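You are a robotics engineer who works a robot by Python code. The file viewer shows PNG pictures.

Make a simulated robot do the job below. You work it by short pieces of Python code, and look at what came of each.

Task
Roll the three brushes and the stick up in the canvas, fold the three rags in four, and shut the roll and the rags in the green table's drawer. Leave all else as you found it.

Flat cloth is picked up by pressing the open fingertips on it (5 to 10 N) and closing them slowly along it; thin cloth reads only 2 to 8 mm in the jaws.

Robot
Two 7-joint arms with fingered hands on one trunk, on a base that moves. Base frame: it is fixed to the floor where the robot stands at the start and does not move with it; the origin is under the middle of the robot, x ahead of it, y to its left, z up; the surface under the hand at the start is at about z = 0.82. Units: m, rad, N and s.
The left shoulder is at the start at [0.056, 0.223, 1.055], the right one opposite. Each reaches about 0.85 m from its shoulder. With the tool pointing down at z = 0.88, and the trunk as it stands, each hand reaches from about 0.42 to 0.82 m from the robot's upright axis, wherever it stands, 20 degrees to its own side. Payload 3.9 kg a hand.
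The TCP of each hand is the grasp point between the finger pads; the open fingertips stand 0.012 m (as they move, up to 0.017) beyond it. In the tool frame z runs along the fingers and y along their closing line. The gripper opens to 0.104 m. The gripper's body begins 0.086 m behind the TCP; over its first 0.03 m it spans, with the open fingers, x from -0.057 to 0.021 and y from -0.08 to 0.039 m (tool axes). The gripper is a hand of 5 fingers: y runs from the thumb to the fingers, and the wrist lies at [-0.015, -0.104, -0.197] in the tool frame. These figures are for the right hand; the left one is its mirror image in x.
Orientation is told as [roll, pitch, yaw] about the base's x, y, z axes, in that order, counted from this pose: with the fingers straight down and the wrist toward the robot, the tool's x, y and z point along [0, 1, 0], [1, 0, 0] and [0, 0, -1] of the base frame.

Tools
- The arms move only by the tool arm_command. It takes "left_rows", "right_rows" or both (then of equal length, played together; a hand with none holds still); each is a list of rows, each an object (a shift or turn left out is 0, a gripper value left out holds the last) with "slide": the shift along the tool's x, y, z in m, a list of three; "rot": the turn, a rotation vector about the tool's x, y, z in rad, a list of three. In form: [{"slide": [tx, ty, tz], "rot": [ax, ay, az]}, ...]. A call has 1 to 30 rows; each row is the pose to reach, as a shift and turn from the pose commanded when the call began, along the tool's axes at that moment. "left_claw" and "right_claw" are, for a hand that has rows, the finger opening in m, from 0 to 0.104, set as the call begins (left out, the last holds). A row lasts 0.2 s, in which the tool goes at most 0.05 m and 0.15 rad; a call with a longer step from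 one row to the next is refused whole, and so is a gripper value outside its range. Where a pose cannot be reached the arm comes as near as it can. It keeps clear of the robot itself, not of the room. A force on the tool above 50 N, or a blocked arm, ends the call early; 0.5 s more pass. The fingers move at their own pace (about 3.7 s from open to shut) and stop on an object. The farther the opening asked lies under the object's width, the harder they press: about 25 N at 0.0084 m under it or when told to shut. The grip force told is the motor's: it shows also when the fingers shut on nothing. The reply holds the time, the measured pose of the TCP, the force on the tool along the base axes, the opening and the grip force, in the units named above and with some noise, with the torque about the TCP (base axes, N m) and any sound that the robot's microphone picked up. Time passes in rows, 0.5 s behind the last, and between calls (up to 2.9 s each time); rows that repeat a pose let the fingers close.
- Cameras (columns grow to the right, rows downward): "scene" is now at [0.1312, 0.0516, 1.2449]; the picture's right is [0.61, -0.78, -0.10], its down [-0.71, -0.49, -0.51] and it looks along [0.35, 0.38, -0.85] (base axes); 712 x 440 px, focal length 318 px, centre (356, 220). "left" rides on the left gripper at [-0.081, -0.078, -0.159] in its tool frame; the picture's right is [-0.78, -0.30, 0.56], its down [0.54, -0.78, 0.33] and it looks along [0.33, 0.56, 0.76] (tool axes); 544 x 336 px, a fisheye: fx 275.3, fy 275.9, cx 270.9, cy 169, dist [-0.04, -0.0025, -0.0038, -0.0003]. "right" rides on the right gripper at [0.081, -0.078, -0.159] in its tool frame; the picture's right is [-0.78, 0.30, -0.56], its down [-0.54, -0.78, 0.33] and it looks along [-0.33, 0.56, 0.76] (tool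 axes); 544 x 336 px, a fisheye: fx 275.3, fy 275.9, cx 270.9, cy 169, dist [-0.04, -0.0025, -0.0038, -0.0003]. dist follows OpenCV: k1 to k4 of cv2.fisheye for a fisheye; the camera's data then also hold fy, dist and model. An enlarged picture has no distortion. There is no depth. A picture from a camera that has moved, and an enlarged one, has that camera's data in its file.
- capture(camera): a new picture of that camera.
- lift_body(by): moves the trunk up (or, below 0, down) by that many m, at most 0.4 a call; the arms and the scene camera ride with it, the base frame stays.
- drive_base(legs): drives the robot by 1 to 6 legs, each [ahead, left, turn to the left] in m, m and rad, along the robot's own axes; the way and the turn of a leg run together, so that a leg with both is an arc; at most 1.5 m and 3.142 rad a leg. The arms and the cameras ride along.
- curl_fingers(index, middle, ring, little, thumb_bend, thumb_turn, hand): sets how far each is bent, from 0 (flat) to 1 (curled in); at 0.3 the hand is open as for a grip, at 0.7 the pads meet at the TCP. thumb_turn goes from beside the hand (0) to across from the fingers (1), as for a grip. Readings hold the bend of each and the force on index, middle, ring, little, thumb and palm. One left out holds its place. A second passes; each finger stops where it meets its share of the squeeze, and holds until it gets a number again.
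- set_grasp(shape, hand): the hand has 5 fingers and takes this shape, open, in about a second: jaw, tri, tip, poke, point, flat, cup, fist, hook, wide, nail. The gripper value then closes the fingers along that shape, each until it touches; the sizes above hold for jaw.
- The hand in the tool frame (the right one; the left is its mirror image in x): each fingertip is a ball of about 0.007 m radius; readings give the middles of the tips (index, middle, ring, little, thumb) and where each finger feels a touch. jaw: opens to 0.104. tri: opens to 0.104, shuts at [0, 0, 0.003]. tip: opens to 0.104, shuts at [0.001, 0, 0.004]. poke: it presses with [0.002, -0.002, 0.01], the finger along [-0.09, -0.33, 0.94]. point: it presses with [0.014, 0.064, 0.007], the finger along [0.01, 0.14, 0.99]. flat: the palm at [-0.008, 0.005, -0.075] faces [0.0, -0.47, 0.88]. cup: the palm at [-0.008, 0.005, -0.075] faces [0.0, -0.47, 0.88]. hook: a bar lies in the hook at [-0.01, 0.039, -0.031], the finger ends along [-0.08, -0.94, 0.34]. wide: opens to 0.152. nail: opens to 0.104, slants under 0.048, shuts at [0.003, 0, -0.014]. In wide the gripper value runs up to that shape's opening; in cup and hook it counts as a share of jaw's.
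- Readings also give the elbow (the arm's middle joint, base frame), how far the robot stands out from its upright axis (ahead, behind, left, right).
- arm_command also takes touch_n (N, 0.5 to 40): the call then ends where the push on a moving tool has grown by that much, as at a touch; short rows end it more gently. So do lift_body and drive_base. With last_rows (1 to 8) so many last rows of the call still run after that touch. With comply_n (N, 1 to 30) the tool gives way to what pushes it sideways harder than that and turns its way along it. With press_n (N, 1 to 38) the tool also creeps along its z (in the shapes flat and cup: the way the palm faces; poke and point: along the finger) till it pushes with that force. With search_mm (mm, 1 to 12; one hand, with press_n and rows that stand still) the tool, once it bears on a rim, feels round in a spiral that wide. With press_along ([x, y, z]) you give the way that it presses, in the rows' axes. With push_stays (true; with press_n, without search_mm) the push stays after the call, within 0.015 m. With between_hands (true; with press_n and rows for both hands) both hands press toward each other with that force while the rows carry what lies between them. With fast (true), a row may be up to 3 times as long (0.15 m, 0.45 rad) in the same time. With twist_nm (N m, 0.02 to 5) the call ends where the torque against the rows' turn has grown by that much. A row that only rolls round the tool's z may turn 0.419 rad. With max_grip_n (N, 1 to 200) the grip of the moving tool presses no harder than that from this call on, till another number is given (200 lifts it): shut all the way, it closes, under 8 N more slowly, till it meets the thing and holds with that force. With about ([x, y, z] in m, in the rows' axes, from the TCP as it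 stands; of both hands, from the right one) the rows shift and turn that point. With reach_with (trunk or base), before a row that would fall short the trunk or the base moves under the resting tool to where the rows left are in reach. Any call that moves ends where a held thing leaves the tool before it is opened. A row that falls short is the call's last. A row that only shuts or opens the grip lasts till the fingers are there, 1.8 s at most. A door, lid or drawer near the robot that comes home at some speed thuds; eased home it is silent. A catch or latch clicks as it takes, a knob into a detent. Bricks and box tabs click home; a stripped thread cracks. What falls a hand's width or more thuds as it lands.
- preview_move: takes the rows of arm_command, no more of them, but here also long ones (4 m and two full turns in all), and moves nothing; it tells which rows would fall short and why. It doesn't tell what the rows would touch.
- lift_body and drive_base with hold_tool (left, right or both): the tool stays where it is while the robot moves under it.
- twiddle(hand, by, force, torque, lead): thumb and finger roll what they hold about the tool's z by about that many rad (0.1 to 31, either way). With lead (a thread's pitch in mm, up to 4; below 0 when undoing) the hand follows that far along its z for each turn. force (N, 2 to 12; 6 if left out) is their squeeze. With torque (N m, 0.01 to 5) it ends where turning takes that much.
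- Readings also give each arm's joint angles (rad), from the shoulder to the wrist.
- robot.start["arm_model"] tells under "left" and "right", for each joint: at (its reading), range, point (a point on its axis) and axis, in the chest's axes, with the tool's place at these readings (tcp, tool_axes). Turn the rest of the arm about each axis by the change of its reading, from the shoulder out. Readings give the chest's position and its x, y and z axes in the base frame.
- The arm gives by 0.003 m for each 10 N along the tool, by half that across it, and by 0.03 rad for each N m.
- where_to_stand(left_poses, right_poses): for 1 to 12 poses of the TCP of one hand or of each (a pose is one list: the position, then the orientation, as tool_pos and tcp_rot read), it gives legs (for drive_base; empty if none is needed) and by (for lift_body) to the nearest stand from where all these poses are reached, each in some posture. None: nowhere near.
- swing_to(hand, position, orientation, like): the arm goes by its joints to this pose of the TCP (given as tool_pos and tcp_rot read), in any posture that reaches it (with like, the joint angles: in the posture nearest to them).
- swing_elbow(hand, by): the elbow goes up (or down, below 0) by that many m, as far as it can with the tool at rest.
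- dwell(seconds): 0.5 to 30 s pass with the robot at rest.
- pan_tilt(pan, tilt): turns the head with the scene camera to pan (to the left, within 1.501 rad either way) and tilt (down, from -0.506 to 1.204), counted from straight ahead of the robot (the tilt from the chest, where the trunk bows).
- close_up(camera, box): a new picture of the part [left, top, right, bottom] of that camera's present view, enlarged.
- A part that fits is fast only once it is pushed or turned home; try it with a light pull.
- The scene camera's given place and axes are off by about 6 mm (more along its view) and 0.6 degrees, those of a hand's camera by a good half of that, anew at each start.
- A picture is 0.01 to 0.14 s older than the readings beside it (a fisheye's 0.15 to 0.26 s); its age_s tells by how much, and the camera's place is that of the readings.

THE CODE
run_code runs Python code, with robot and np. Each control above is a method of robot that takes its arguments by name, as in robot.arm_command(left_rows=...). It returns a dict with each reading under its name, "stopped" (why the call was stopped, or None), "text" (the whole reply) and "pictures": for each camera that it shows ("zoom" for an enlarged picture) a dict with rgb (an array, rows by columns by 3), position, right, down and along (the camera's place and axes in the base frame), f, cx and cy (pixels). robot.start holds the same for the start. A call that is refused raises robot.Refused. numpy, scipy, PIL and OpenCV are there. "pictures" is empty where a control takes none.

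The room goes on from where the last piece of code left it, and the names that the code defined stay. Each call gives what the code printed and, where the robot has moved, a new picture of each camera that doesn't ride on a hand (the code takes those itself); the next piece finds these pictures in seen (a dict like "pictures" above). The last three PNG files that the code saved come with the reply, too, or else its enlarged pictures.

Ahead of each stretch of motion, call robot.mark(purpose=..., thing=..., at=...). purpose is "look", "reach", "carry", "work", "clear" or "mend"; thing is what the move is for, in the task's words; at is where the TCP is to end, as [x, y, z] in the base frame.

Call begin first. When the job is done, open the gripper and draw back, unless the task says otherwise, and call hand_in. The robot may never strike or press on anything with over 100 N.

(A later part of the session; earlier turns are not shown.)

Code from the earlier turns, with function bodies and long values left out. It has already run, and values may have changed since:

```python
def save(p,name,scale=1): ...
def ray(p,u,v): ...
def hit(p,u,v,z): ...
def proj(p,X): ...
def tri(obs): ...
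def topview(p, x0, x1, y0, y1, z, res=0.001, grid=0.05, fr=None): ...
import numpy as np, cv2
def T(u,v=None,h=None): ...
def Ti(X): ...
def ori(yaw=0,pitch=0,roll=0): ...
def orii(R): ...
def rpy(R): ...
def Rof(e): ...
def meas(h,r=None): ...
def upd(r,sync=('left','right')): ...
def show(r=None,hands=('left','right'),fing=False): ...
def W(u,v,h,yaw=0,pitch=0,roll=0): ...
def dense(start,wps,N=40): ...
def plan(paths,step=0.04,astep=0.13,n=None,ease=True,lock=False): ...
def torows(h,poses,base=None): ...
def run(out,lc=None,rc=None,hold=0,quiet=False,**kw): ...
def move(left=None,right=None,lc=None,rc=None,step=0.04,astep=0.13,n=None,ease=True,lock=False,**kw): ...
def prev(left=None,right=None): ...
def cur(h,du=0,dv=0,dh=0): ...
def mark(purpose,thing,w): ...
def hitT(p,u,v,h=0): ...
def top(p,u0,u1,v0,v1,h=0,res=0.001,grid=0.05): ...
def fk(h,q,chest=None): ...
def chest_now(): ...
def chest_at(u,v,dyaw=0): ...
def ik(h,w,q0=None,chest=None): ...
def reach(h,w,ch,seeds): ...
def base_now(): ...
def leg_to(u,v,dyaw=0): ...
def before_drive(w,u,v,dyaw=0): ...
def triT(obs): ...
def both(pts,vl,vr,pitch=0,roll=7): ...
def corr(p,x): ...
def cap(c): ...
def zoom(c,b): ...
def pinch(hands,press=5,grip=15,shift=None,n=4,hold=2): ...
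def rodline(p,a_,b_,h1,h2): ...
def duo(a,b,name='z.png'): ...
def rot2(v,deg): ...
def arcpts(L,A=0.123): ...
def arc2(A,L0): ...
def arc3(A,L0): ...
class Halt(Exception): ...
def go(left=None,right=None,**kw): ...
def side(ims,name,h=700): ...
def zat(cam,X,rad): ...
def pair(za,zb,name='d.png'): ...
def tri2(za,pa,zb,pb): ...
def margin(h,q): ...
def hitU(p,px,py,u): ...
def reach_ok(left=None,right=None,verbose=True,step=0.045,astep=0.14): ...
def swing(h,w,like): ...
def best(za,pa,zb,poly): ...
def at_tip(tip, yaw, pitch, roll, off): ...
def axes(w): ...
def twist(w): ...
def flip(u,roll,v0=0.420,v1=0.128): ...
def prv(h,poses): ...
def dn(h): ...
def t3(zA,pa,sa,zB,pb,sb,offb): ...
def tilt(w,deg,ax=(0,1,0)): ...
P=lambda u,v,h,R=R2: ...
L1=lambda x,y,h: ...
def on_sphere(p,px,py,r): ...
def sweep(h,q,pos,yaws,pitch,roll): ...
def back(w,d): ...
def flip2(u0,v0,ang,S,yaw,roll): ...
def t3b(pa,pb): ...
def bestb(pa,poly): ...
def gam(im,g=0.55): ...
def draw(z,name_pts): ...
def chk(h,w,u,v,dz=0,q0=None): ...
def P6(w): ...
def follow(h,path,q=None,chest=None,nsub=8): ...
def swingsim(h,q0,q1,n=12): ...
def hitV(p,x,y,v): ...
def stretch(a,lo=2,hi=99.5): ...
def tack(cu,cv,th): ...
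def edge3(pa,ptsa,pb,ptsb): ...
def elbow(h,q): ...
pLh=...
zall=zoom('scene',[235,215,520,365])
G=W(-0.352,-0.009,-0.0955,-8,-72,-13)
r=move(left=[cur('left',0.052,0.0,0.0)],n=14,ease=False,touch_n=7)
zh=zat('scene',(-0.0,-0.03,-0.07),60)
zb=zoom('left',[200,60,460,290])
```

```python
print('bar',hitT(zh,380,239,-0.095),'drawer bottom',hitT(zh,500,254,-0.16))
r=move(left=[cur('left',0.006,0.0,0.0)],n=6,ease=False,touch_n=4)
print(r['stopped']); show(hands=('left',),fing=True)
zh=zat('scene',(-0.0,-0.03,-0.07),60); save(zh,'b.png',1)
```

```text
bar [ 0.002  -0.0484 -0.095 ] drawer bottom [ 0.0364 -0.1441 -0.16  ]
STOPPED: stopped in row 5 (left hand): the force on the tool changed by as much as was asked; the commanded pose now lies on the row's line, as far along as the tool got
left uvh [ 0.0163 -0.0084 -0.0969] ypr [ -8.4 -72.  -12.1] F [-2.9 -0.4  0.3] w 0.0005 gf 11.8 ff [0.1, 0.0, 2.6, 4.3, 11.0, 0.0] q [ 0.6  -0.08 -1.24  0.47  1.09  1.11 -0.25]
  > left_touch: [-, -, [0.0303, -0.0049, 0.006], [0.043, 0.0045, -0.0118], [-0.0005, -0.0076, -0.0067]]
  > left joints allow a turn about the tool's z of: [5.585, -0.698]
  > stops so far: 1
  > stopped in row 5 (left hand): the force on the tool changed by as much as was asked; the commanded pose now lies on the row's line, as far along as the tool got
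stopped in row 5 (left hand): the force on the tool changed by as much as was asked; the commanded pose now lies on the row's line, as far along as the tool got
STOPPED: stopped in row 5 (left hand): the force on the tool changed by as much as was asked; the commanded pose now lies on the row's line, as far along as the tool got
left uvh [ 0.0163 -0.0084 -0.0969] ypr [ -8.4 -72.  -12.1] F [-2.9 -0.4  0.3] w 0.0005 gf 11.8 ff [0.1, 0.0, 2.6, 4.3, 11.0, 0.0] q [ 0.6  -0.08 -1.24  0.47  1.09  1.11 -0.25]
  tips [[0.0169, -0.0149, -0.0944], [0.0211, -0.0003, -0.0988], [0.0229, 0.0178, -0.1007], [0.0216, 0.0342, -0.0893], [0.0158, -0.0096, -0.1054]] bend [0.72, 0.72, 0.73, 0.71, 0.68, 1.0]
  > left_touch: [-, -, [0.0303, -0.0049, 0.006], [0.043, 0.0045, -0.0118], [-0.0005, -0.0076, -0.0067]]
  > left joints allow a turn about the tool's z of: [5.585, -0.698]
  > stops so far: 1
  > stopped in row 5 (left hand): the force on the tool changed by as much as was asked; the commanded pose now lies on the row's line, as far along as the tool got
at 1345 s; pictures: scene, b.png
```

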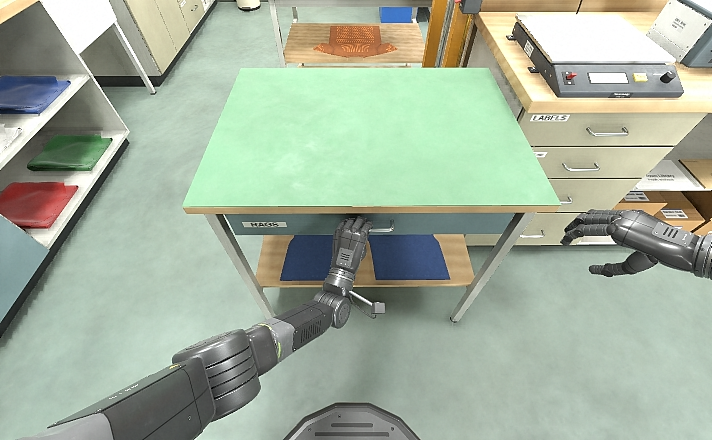

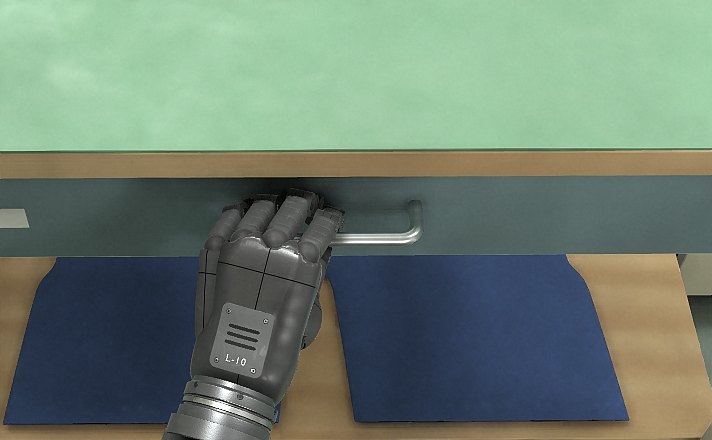

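```python
end=W(-0.17,0.09,-0.03,-15,-60,-10)
mark('clear','drawer handle',end)
r=move(left=[cur('left',-0.008,0,0.001)],n=4,ease=False,lc=0.034)
show(hands=('left',),fing=True)
r=go(left=[W(-0.035,0.006,-0.086,-8,-72,-12),W(-0.09,0.035,-0.07,-10,-69,-12),end],step=0.03)
show()
p=cap('scene'); save(p,'a.png',2)
zh=zat('scene',(-0.0,-0.02,-0.07),60); save(zh,'b.png',1)
print('bar',hitT(zh,356,239,-0.095))
```

```text
left uvh [ 0.0067 -0.0071 -0.0958] ypr [ -6.9 -71.9 -13.5] F [-7.   0.9 -2.3] w 0.0372 gf 0.0 ff [0.1, 1.4, 5.8, 0.0, 0.0, 0.0] q [ 0.6  -0.03 -1.33  0.56  1.2   1.12 -0.31]
  > left_touch: [-, [0.0111, 0.0617, -0.035], [0.0301, 0.0249, 0.0058], -, -]
  > left joints allow a turn about the tool's z of: [5.585, -0.873]
  > stops so far: 1
left uvh [ 0.0067 -0.0071 -0.0958] ypr [ -6.9 -71.9 -13.5] F [-7.   0.9 -2.3] w 0.0372 gf 0.0 ff [0.1, 1.4, 5.8, 0.0, 0.0, 0.0] q [ 0.6  -0.03 -1.33  0.56  1.2   1.12 -0.31]
  tips [[0.0151, -0.0144, -0.074], [0.0215, 0.0015, -0.071], [0.0233, 0.0169, -0.0732], [0.018, 0.0355, -0.0692], [0.0016, -0.0065, -0.12]] bend [0.57, 0.54, 0.57, 0.57, 0.57, 1.0]
  > left_touch: [-, [0.0111, 0.0617, -0.035], [0.0301, 0.0249, 0.0058], -, -]
  > left joints allow a turn about the tool's z of: [5.585, -0.873]
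  > stops so far: 1
left uvh [-0.1706  0.0918 -0.0284] ypr [-14.7 -59.9 -10.3] F [-1.1  1.   0.6] w 0.0348 gf 0.1 ff [0.0, 0.0, 0.0, 0.0, 0.0, 0.0] q [ 0.21  0.7  -1.22  1.86  1.51  0.86 -0.94]
  > left joints allow a turn about the tool's z of: [4.887, -2.443]
  > stops so far: 1
left uvh [-0.1706  0.0918 -0.0284] ypr [-14.7 -59.9 -10.3] F [-1.1  1.   0.6] w 0.0348 gf 0.1 ff [0.0, 0.0, 0.0, 0.0, 0.0, 0.0] q [ 0.21  0.7  -1.22  1.86  1.51  0.86 -0.94]
right uvh [-0.1718 -0.3703  0.0702] ypr [ 41.9 -22.   -0.1] F [-0.7 -0.1 -0.3] w 0.0502 gf 0.1 ff [0.0, 0.0, 0.1, 0.0, 0.1, 0.0] q [ 0.82  1.69 -1.28  1.83  2.88 -0.49 -1.65]
  > left joints allow a turn about the tool's z of: [4.887, -2.443]
  > stops so far: 1
bar [ 0.0021 -0.0215 -0.095 ]
at 1349 s; pictures: scene, a.png, b.png
```

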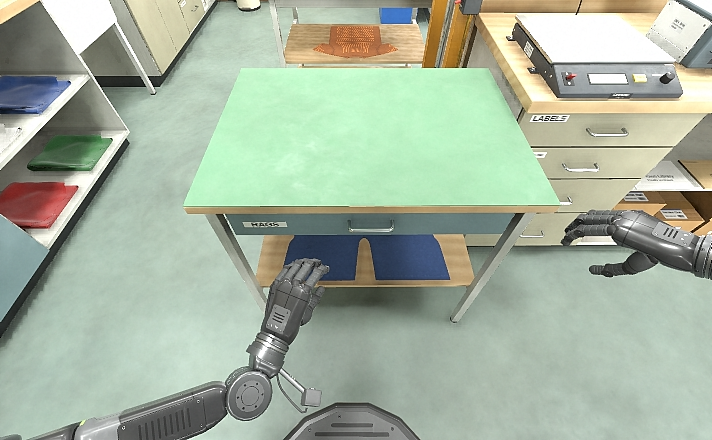

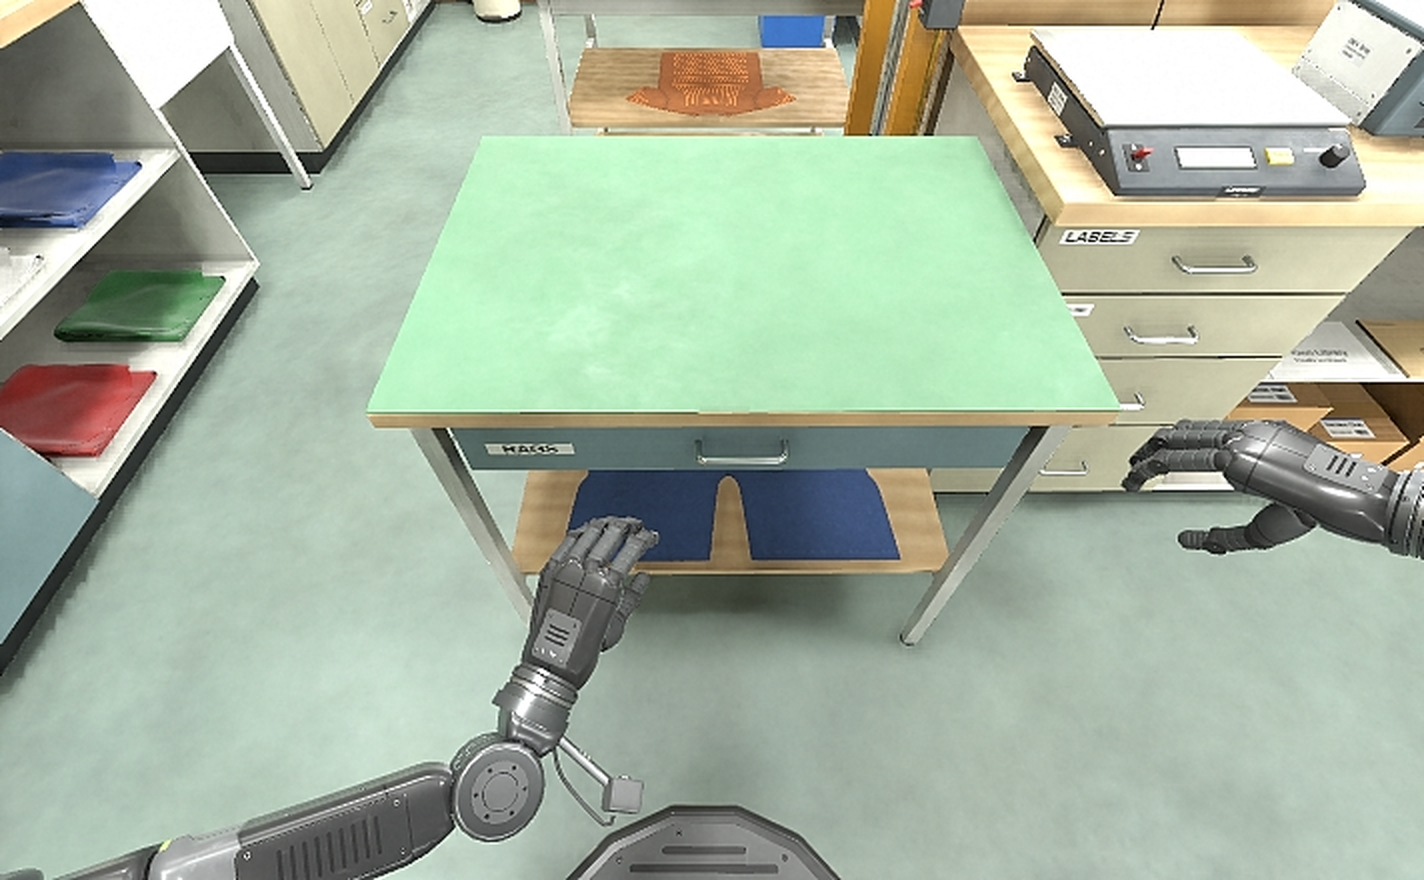

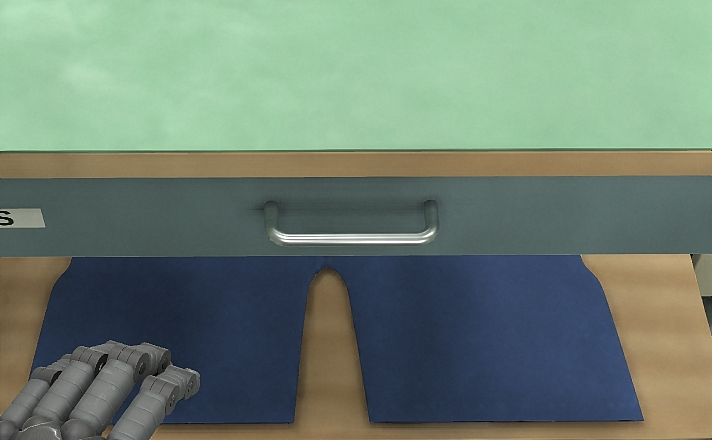

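Request:
hand_in()

```text
Handed in.
```

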